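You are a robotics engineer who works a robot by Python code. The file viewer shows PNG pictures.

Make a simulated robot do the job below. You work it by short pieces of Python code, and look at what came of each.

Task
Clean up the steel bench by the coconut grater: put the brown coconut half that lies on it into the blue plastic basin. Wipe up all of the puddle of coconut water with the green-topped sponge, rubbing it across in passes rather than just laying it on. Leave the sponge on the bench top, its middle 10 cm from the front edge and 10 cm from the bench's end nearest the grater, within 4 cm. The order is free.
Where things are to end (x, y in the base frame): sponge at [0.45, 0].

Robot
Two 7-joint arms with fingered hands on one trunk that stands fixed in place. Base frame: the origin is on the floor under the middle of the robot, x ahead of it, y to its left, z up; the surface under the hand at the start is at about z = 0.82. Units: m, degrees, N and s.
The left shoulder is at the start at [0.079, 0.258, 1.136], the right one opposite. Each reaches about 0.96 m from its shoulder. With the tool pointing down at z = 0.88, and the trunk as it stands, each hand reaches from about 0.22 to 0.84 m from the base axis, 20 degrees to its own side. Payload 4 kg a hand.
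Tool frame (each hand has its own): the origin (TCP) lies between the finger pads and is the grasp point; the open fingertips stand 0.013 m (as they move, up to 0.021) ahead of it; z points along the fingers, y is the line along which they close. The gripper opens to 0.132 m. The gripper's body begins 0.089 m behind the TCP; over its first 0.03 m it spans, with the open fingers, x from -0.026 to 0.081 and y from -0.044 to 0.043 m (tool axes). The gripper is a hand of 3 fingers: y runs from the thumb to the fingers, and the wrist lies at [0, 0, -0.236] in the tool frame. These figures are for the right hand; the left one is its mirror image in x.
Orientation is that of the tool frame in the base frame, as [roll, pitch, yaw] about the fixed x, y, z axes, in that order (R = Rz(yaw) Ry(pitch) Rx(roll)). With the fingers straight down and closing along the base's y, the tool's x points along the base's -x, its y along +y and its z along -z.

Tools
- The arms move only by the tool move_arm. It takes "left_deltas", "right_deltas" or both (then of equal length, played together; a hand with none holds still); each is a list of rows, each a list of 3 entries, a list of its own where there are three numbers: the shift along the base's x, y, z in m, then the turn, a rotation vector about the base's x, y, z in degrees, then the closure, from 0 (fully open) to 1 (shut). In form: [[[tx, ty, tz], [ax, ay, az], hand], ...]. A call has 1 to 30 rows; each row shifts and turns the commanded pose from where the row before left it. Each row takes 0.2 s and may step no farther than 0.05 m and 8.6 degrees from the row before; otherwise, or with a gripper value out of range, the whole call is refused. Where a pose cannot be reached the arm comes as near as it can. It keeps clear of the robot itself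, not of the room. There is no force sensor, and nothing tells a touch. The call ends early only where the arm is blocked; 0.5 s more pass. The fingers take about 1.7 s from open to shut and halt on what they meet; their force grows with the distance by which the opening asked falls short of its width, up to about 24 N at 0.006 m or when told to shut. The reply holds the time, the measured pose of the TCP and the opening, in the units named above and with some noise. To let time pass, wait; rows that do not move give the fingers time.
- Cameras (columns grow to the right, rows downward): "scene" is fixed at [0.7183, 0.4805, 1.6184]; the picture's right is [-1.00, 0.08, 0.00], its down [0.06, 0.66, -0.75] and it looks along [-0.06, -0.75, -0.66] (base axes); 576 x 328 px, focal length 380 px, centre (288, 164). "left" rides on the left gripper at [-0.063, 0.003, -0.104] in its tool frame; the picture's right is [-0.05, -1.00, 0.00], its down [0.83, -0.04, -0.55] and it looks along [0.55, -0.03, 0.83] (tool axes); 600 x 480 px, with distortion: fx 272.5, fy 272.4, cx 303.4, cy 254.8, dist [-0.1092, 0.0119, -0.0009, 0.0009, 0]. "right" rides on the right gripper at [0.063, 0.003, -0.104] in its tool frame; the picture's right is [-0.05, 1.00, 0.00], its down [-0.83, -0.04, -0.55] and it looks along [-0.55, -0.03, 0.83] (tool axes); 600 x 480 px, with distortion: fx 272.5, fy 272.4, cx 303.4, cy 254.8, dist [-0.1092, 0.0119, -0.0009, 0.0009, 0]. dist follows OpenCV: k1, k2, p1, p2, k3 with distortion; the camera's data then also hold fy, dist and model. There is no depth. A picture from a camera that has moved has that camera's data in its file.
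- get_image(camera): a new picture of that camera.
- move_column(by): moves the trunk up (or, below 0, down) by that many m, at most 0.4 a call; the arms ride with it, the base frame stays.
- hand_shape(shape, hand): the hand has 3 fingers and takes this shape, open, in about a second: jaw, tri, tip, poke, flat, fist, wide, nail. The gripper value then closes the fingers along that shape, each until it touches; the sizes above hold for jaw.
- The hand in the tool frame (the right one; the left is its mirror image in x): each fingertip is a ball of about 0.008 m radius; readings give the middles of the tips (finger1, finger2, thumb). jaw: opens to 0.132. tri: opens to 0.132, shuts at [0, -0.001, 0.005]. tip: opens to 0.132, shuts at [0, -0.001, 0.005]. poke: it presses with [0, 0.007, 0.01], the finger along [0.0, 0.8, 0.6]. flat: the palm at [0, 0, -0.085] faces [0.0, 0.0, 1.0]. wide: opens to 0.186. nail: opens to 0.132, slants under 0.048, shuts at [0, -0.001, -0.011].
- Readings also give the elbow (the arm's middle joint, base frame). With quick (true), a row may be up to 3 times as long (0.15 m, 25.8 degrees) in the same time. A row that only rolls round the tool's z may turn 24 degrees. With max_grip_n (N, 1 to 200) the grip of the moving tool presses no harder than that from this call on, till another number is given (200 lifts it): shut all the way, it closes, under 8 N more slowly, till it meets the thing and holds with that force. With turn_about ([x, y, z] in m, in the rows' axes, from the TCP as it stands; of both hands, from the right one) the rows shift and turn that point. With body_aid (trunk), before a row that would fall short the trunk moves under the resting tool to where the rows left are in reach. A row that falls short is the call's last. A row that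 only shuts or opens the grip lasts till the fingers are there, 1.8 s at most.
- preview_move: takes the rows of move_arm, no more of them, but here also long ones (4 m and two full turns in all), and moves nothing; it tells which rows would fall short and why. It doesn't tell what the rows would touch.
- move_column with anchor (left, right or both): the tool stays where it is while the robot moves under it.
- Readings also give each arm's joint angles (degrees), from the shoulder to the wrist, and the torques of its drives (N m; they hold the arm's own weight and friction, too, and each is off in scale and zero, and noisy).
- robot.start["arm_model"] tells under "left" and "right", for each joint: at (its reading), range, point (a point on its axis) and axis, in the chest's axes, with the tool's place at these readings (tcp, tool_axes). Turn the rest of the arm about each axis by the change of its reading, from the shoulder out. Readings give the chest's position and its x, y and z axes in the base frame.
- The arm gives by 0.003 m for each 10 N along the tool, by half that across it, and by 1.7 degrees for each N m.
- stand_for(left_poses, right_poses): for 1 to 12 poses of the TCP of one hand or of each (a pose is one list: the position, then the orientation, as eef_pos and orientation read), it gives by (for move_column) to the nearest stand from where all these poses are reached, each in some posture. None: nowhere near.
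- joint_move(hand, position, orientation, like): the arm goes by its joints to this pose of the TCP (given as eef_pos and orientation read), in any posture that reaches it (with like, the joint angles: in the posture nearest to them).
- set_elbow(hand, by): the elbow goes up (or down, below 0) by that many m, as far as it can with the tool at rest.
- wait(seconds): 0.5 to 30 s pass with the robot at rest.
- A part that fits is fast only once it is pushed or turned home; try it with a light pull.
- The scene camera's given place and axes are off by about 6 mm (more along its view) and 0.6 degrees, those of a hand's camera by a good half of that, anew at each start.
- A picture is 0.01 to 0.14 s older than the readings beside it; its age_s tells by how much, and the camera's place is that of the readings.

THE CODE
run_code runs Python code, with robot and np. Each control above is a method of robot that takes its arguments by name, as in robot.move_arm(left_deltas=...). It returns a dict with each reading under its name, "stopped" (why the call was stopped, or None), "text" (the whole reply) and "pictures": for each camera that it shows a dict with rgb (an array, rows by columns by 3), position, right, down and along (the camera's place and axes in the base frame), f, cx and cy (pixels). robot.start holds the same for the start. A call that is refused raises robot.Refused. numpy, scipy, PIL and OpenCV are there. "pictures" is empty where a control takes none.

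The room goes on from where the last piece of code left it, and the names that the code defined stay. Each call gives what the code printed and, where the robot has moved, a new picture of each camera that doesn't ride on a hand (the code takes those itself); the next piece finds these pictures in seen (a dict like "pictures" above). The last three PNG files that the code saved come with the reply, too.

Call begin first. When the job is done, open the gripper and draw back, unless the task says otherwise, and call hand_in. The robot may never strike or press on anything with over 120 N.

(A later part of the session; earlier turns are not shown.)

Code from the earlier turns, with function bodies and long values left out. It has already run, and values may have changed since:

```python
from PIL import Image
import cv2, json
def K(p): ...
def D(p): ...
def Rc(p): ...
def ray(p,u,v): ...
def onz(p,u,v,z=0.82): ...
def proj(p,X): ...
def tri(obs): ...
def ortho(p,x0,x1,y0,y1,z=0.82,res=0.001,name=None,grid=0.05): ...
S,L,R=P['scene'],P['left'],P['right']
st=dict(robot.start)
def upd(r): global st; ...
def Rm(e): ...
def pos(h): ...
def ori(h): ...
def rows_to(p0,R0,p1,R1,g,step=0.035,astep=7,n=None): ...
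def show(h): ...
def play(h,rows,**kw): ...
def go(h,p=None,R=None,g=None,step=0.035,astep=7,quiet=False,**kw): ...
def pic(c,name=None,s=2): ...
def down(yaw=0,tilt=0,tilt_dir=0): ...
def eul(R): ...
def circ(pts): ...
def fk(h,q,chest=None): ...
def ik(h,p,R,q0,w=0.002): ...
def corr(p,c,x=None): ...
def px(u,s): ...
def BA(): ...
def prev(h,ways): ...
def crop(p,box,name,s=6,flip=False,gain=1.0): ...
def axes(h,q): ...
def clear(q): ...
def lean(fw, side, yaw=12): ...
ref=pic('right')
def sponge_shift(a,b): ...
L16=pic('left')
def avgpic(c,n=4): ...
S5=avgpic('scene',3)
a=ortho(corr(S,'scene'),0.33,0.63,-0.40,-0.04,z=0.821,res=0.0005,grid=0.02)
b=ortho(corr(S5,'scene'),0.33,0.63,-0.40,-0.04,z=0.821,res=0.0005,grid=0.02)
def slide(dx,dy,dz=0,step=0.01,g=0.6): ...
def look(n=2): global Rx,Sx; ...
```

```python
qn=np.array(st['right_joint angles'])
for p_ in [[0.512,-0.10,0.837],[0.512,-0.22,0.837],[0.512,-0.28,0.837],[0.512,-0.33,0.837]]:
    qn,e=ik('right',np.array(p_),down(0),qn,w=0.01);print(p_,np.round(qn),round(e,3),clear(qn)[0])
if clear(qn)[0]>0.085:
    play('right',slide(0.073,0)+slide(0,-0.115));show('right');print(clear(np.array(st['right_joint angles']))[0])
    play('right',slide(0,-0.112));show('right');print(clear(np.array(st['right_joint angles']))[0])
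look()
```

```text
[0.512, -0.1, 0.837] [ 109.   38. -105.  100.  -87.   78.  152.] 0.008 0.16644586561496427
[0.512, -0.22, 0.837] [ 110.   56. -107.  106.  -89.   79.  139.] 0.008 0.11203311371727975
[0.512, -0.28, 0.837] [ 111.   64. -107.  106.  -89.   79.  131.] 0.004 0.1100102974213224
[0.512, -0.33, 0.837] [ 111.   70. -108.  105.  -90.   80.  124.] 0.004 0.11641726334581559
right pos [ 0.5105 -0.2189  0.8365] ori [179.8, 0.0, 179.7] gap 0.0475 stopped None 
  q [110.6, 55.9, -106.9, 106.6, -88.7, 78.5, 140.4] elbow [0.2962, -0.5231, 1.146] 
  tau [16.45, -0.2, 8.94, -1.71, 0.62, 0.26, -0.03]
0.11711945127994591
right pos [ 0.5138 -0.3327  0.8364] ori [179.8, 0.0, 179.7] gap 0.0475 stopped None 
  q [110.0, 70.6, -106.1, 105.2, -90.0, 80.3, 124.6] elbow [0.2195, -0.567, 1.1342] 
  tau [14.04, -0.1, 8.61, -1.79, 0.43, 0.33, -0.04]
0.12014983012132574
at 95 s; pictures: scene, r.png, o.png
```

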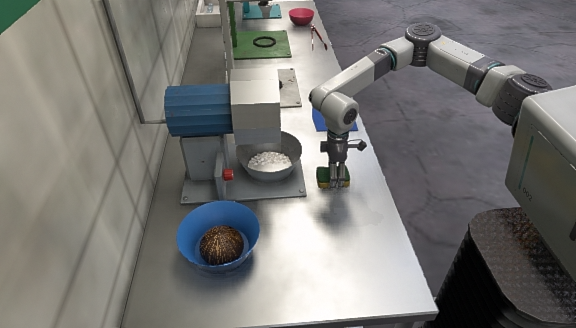

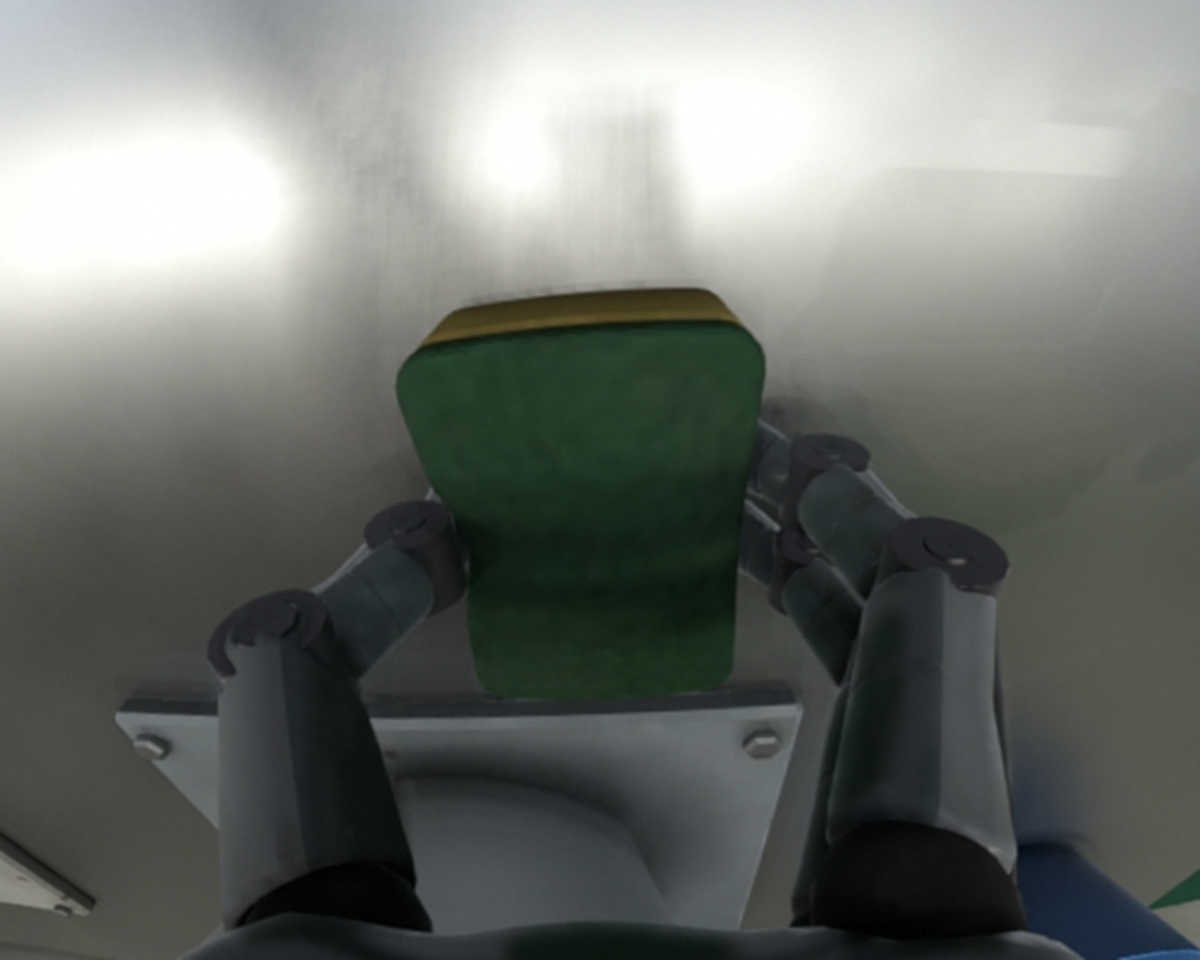

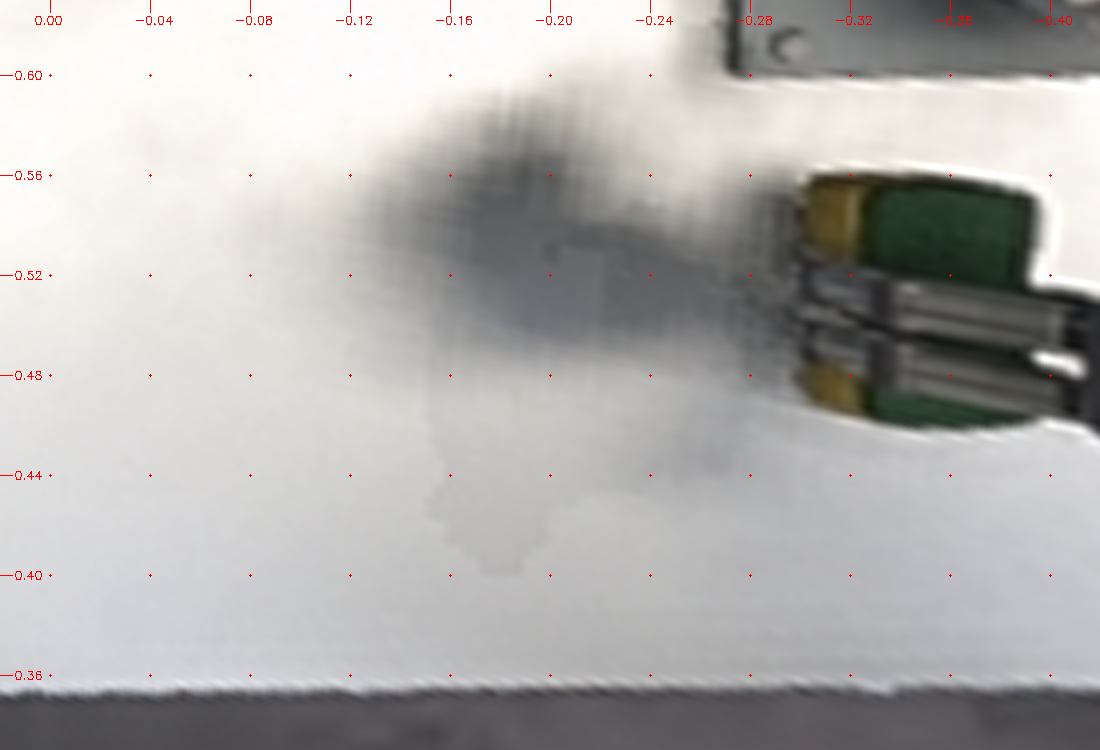

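```python
def passto(x,y,step=0.01):
    p=pos('right');dz=float(np.clip(0.8365-p[2],-0.001,0.001))*0.5
    play('right',slide(x-p[0],0,dz)+slide(0,y-p[1],0,step));print(pos('right'),st['right_finger_gap'],st['stopped'],st['right_joint angles'][6])
passto(0.472,-0.11);passto(0.430,-0.33);passto(0.455,-0.11);passto(0.512,-0.33)
look()
```

```text
[ 0.4722 -0.1097  0.8368] 0.0473 None 157.6
[ 0.4283 -0.33    0.8364] 0.0477 None 129.7
[ 0.4548 -0.1094  0.8365] 0.0472 None 160.0
[ 0.513  -0.3314  0.8355] 0.0476 None 125.0
at 119 s; pictures: scene, r.png, o.png
```

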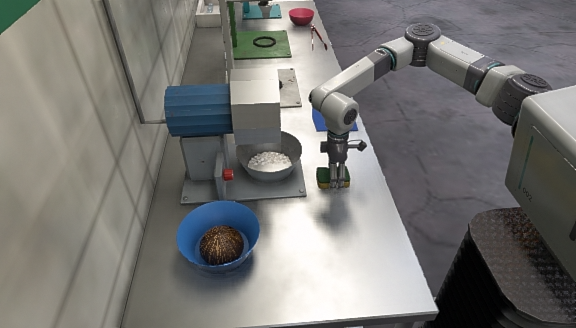

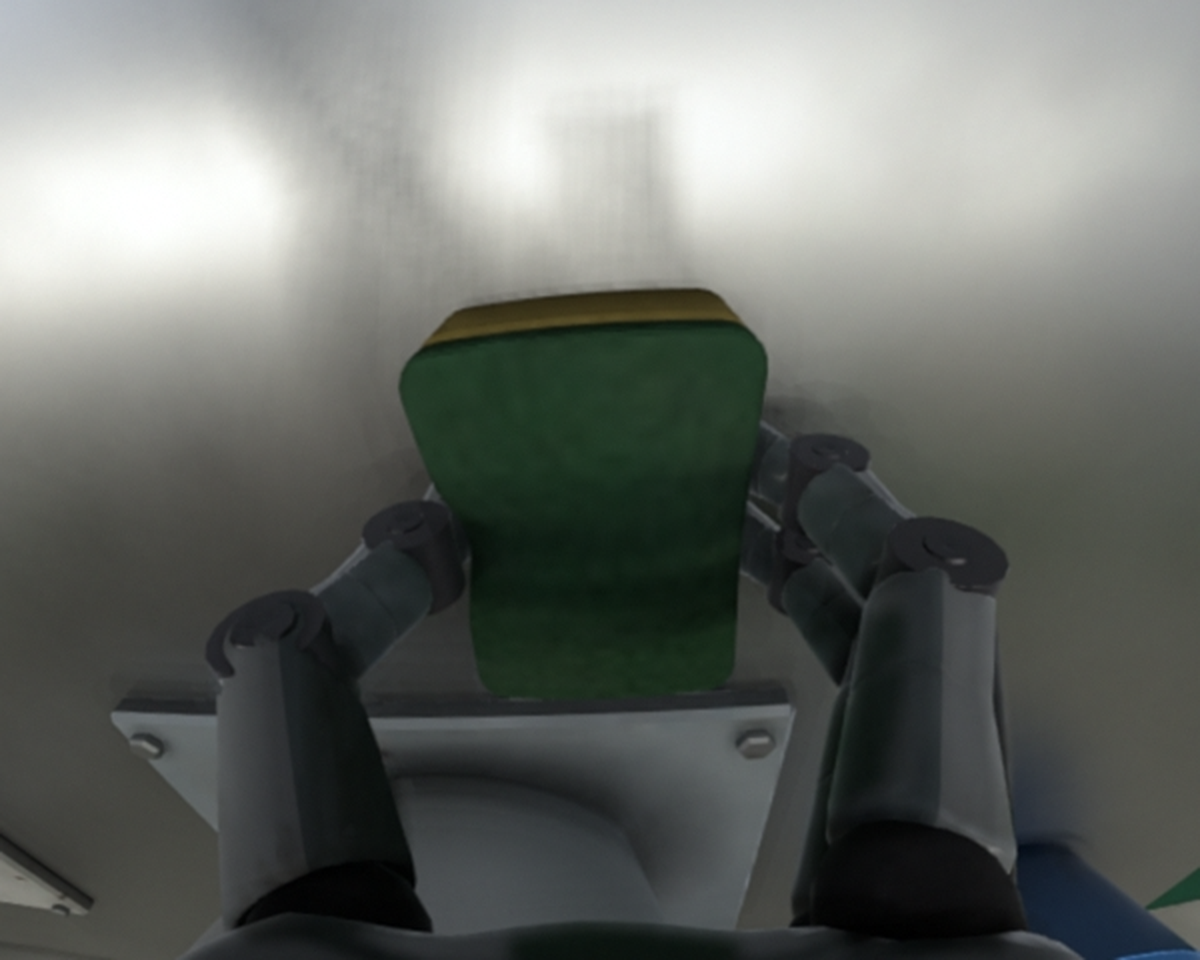

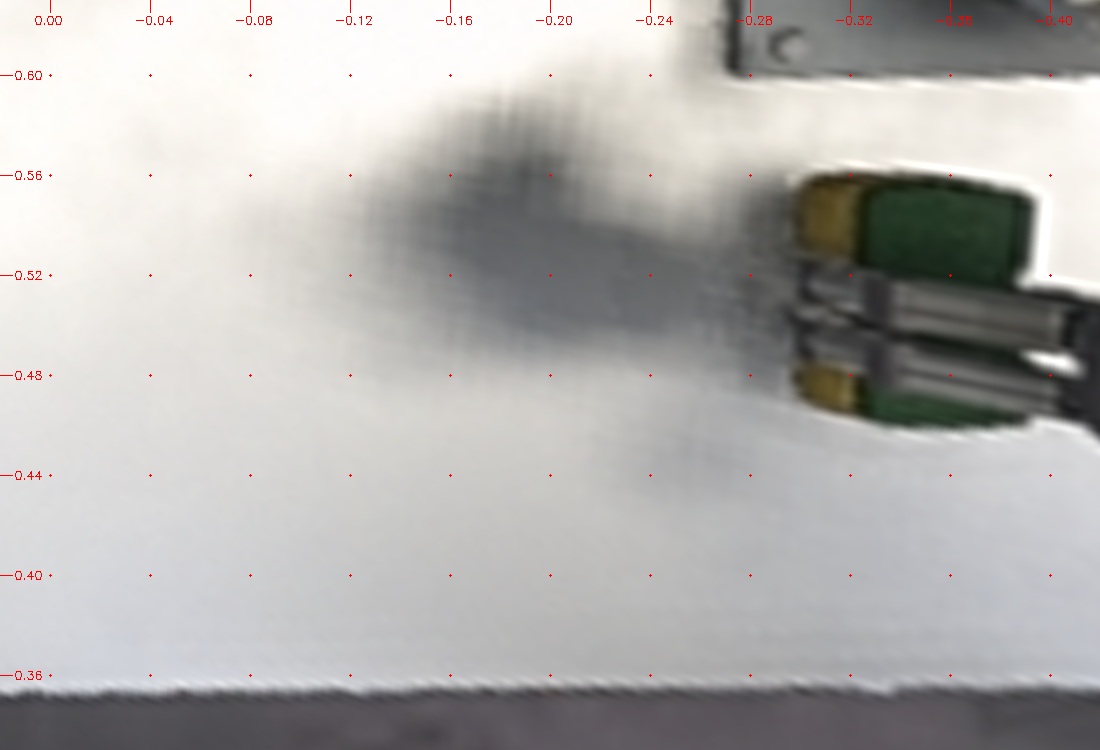

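```python
passto(0.520,-0.11);passto(0.478,-0.33);passto(0.432,-0.10)
play('right',slide(0,0,0.02,0.005))
go('right',[0.44,-0.20,0.93],down(40),step=0.02,quiet=True)
go('right',[0.46,-0.36,0.97],down(70),step=0.025)
def enh(p,c,box=(0.34,0.62,-0.42,-0.02),res=0.0005):
    im=ortho(corr(p,c),*box,z=0.821,res=res,grid=None).astype(np.float32)
    g=im.mean(2);hp=cv2.GaussianBlur(g,(0,0),2)-cv2.GaussianBlur(g,(0,0),12)
    return np.hstack([im.astype(np.uint8),np.repeat(np.clip(128+hp*14,0,255).astype(np.uint8)[...,None],3,2)])
S6=avgpic('scene',4);R17=avgpic('right',3);pic('right','r.png')
Image.fromarray(np.vstack([enh(S6,'scene'),enh(R17,'right')])).save('o.png')
```

```text
[ 0.5196 -0.1089  0.8353] 0.0476 None 151.4
[ 0.4767 -0.3303  0.8375] 0.0474 None 127.3
[ 0.4337 -0.0993  0.8369] 0.0475 None 163.9
right pos [ 0.4633 -0.3601  0.9697] ori [-179.8, 0.0, -110.1] gap 0.0475 stopped None 
  q [118.2, 80.3, -94.4, 112.8, -83.7, 98.7, 52.9] elbow [0.1666, -0.587, 1.1497] 
  tau [13.15, -2.69, 9.65, -2.23, 0.96, 0.08, 0.08]
at 143 s; pictures: scene, r.png, o.png
```

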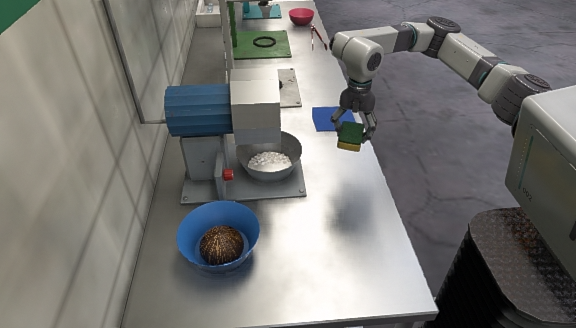

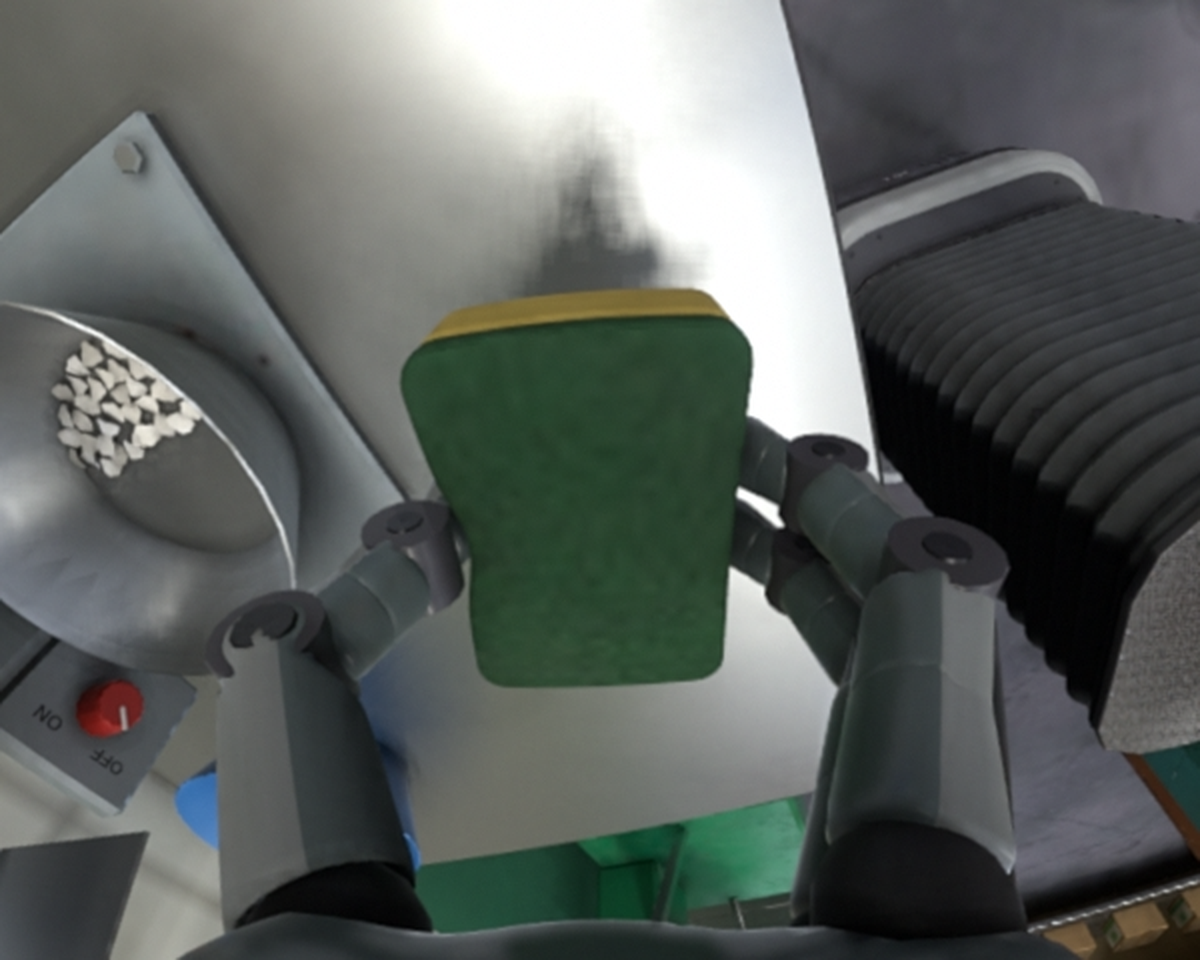

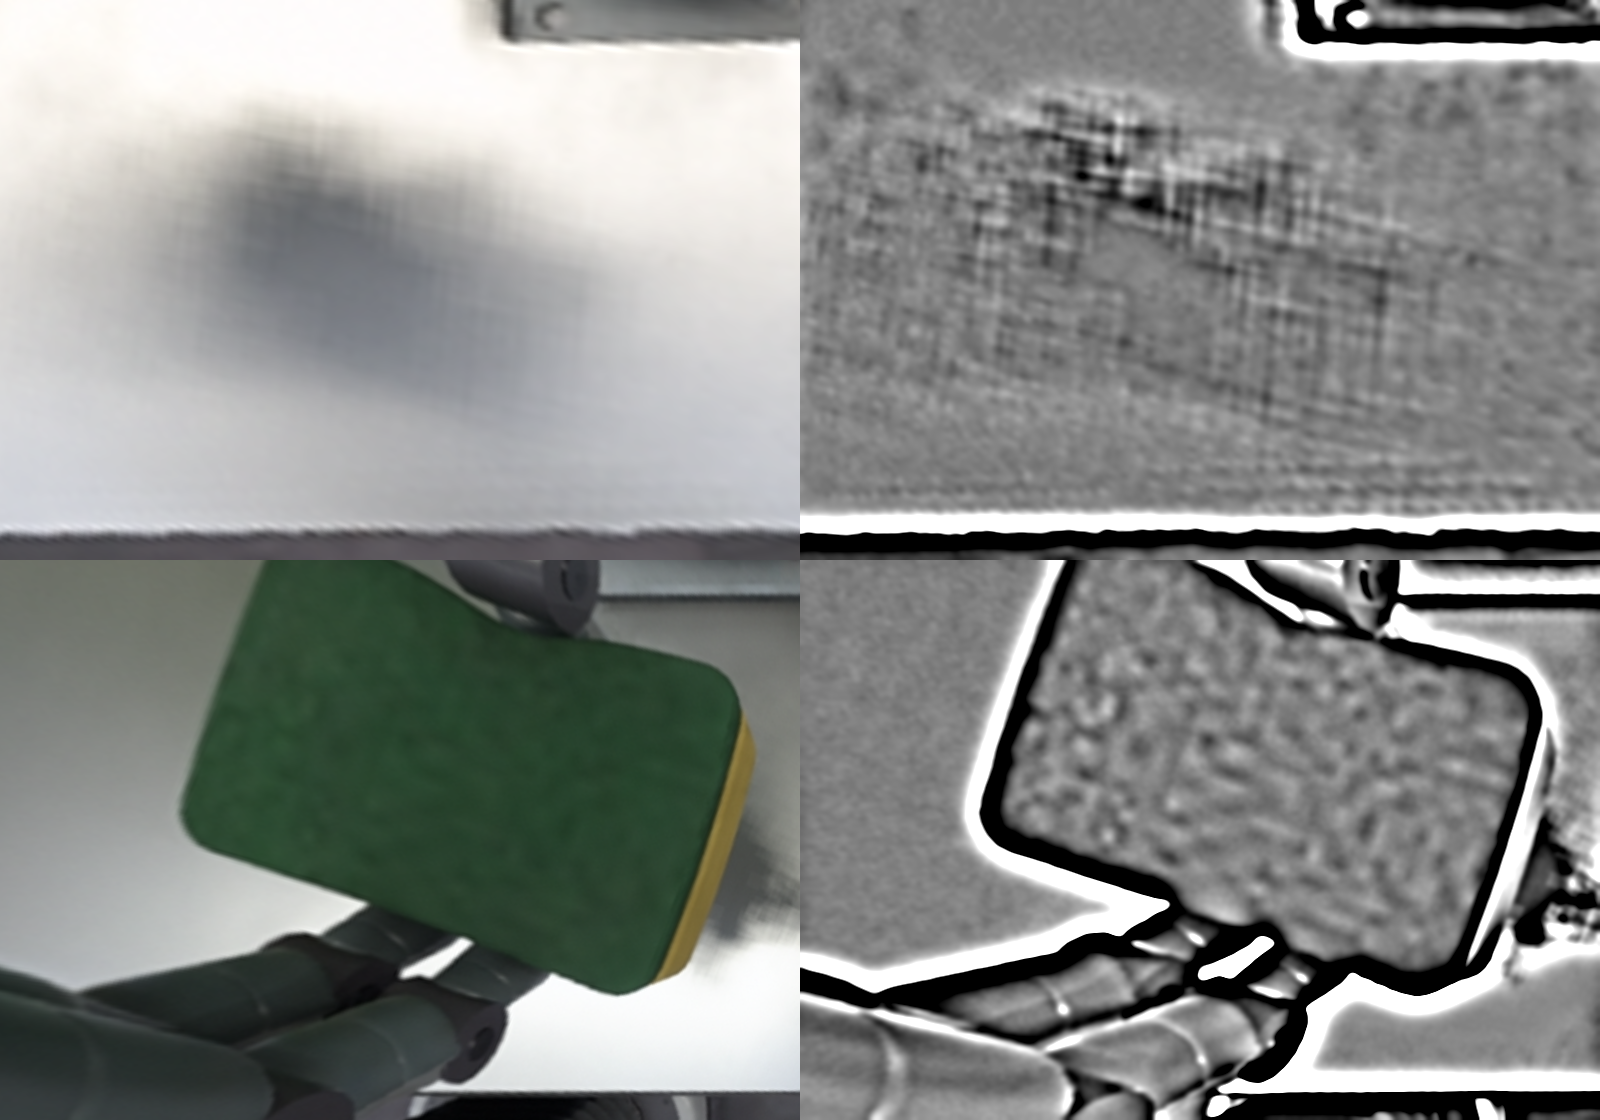

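```python
w=[([0.45,-0.15,0.92],down(80)),([0.45,0.0,0.88],down(88)),([0.45,0.0,0.85],down(88)),([0.45,0.0,0.8405],down(88))]
t=prev('right',w);print(t)
if 'every row' in t:
    go('right',*w[0],step=0.025,quiet=True);go('right',*w[1],step=0.02,quiet=True);go('right',*w[2],step=0.008,quiet=True);go('right',*w[3],step=0.003)
    play('right',[[[0,0,0],[0,0,0],g] for g in [0.55,0.5,0.45,0.4,0.35,0.3,0.25,0.25,0.25]]);show('right')
    if st['right_finger_gap']>0.085:
        go('right',[0.45,0.0,0.93],down(88),step=0.012)
R18=pic('right','r.png')
```

```text
every row is in reach
right fingertips at the last pose, as now bent (base frame): [[0.417, -0.011, 0.835], [0.418, 0.012, 0.835], [0.483, -0.001, 0.837]]
right pos [0.4504 0.002  0.839 ] ori [-180.0, 0.4, -91.9] gap 0.0475 stopped None 
  q [109.2, 23.8, -101.9, 103.6, -87.1, 79.1, 80.9] elbow [0.4062, -0.3674, 1.1464] 
  tau [20.55, 1.52, 9.95, -1.34, 0.84, -0.02, 0.08]
right pos [0.4504 0.002  0.8394] ori [-179.9, 0.4, -91.9] gap 0.0974 stopped None 
  q [109.2, 23.8, -101.8, 103.6, -87.2, 79.2, 80.9] elbow [0.4062, -0.3674, 1.1464] 
  tau [20.13, 1.69, 9.67, -1.49, 0.95, 0.07, 0.0]
right pos [ 0.45   -0.0018  0.9298] ori [-179.9, -0.2, -91.9] gap 0.0974 stopped None 
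  q [116.1, 25.0, -96.4, 103.9, -79.2, 86.4, 79.9] elbow [0.3997, -0.3732, 1.189] 
  tau [20.54, 1.04, 10.21, -3.3, 1.0, 0.14, -0.07]
at 156 s; pictures: scene, r.png
```

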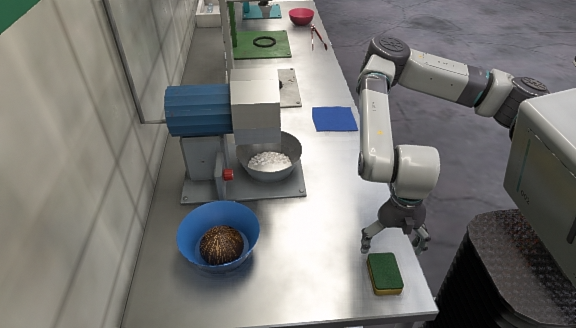

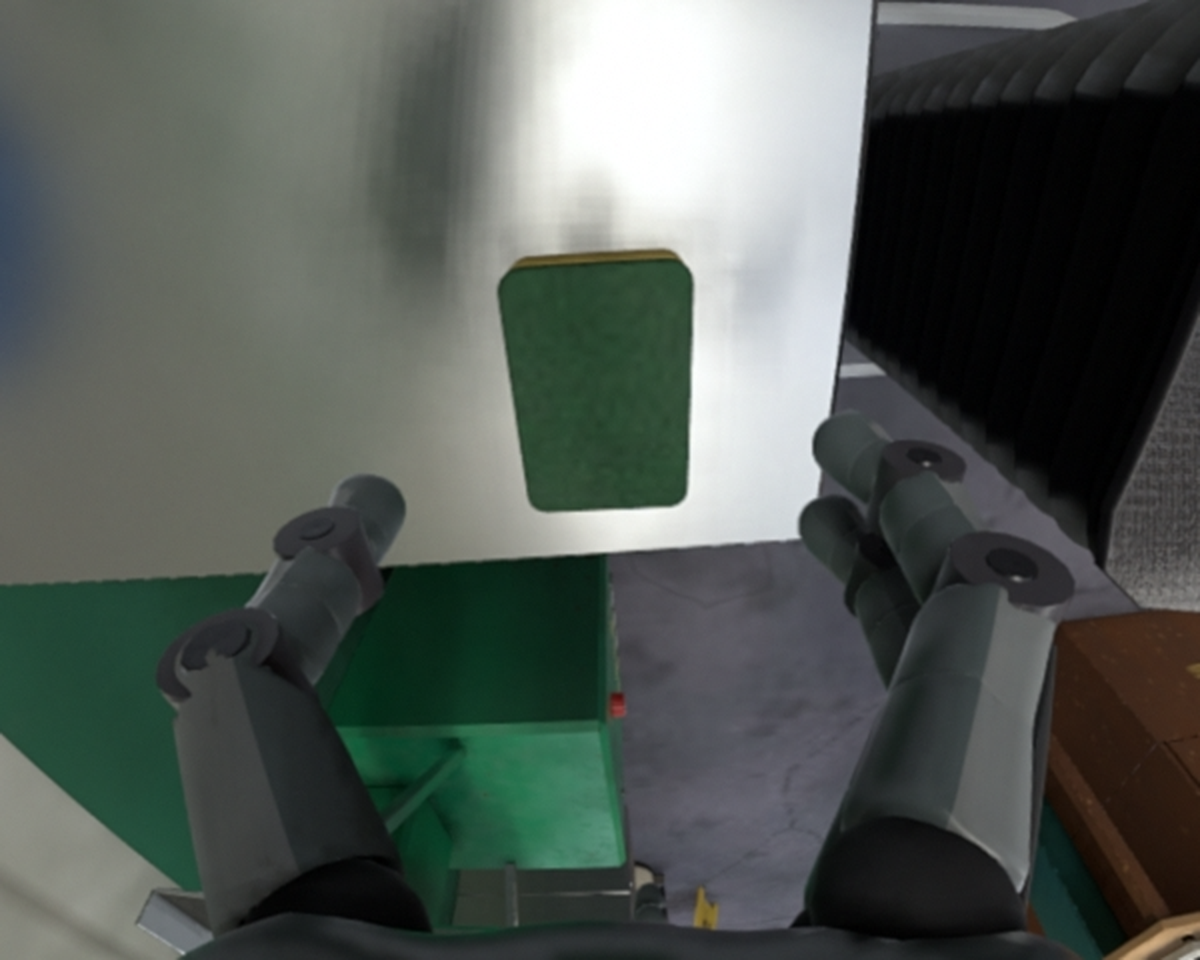

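```python
R18c=corr(R18,'right')
Q=np.array([onz(R18c,*px(e,2),0.848) for e in [(687,505),(694,257),(495,270),(531,513)]]);print('sponge centre',Q.mean(0))
go('right',[0.46,-0.22,0.95],down(60),g=0,quiet=True)
Ra=avgpic('right',3)
go('right',[0.47,-0.22,0.93],down(0),quiet=True)
Rb=avgpic('right',3);pic('right','r.png')
Image.fromarray(np.vstack([enh(Ra,'right'),enh(Rb,'right')])).save('o.png')
```

```text
sponge centre [0.4485 0.0028 0.848 ]
at 161 s; pictures: scene, r.png, o.png
```

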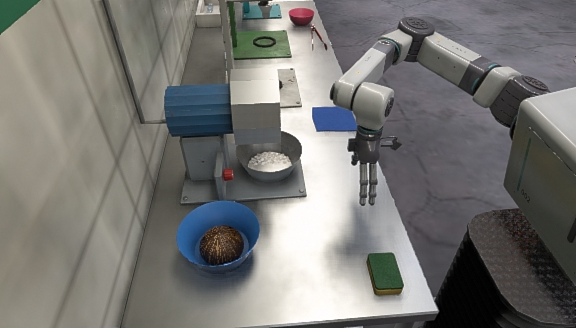

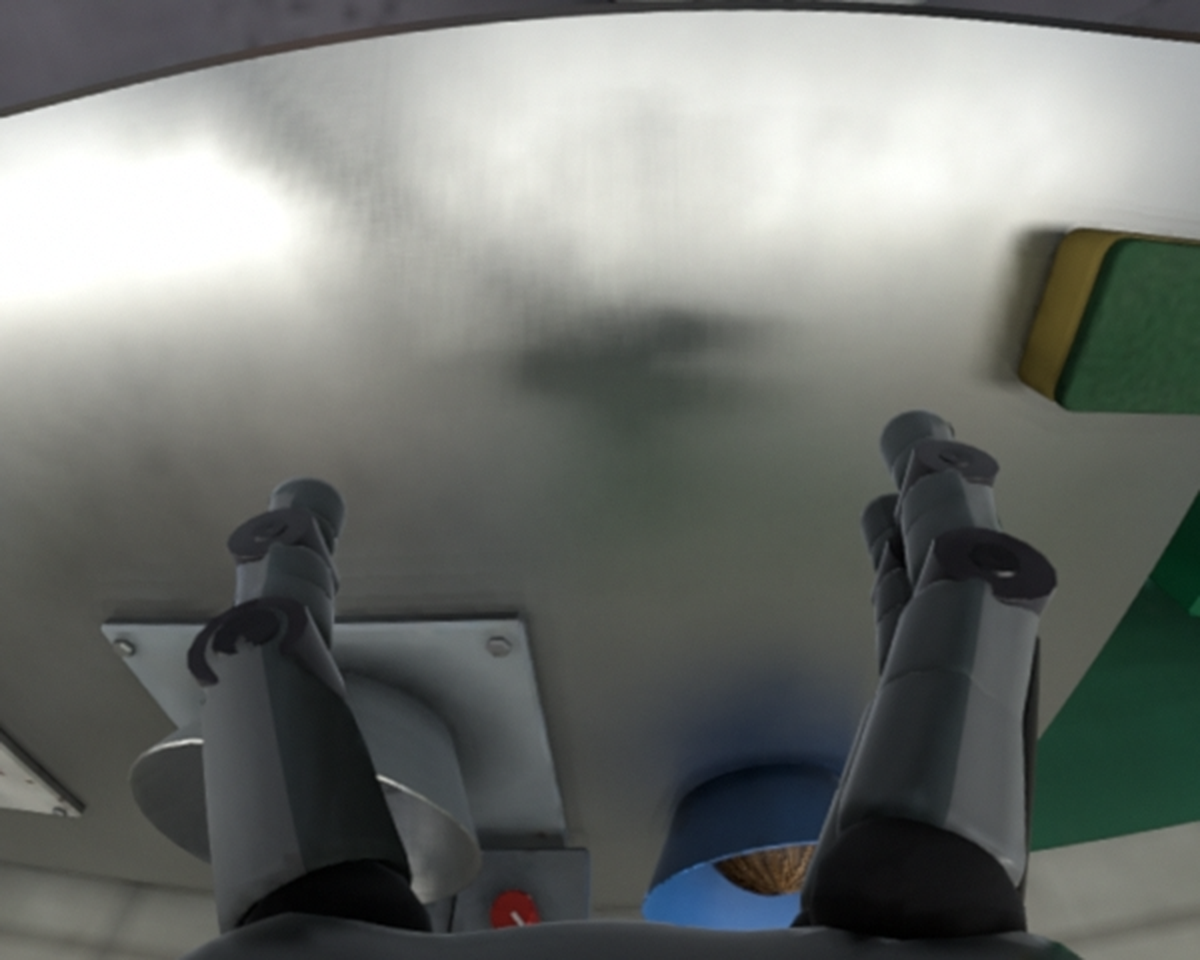

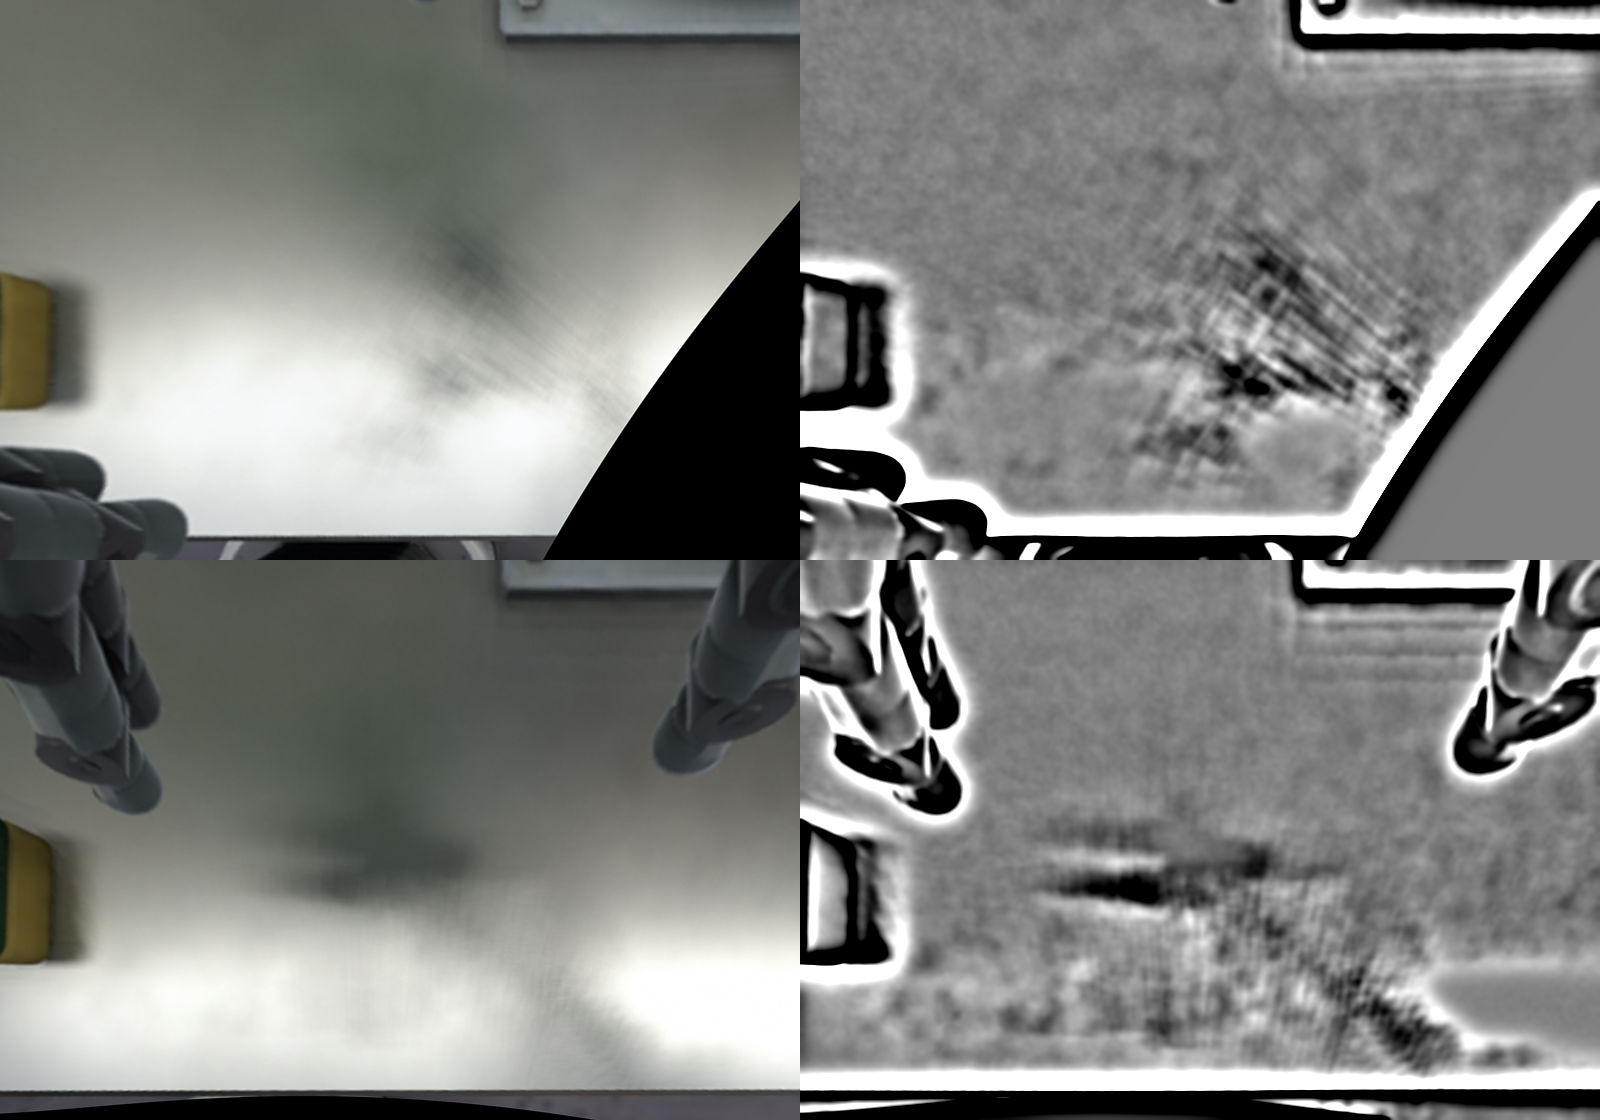

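```python
print(prev('right',[([0.42,-0.42,1.05],down(0))]).split('\n')[0],prev('left',[([0.45,0.33,1.05],down(90,30,-90))]).split('\n')[0])
go('right',[0.42,-0.42,1.05],down(0),g=0)
go('left',[0.45,0.33,1.05],down(90,30,-90),g=0)
upd(robot.wait(seconds=2))
S7=avgpic('scene',3)
a=crop(S,(150,0,450,328),None,3);b=crop(S7,(150,0,450,328),None,3)
Image.fromarray(np.hstack([np.array(a),np.array(b)])).save('s.png')
Image.fromarray(enh(S7,'scene')).save('o.png')
```

```text
every row is in reach every row is in reach
right pos [ 0.4206 -0.4235  1.0502] ori [179.4, -0.1, -179.8] gap 0.1315 stopped None 
  q [126.5, 88.5, -88.6, 110.8, -79.5, 112.5, 114.4] elbow [0.1217, -0.5964, 1.1373] 
  tau [9.84, -5.59, 8.27, -2.54, 0.83, 0.19, 0.0]
left pos [0.451  0.3315 1.0497] ori [179.9, -30.0, -90.1] gap 0.1319 stopped None 
  q [111.9, 88.3, -83.3, 108.1, -56.9, 92.8, 24.7] elbow [0.1235, 0.5967, 1.1302] 
  tau [12.21, -1.98, 9.92, 0.66, 0.71, -0.13, 0.08]
at 167 s; pictures: scene, s.png, o.png
```

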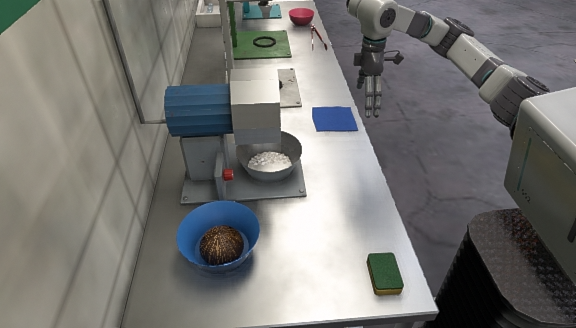

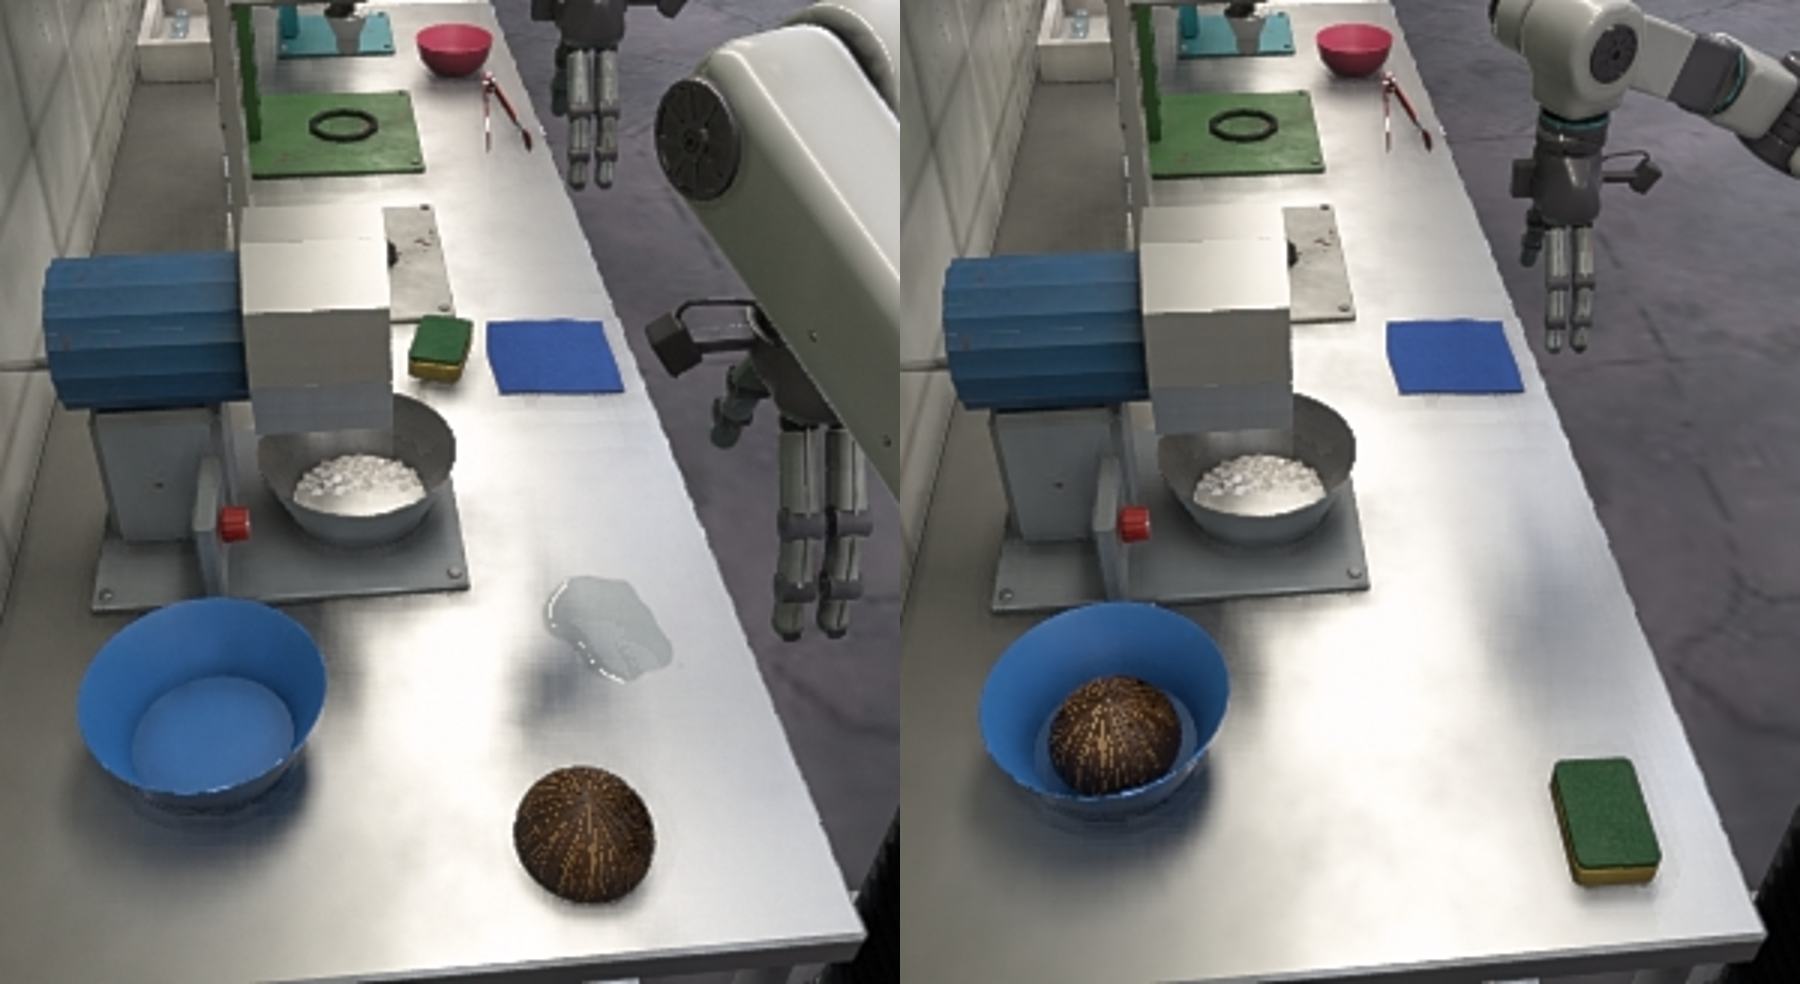

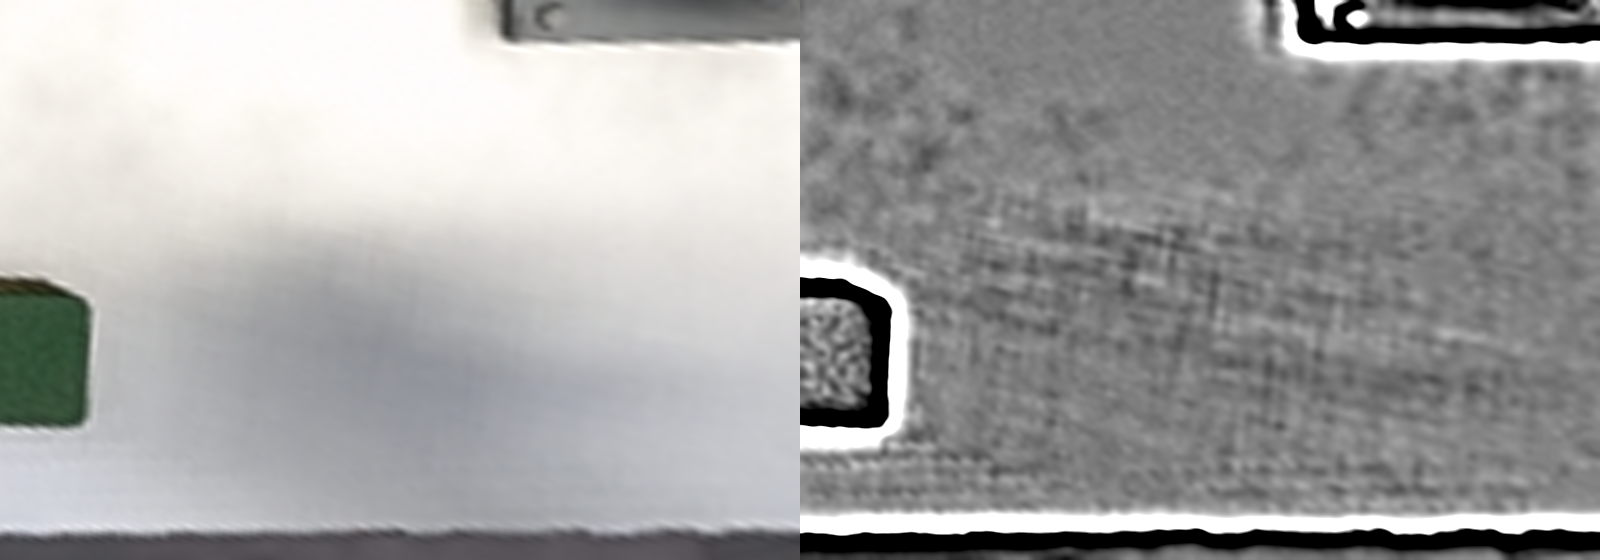

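Request:
hand_in()

```text
Handed in.
```

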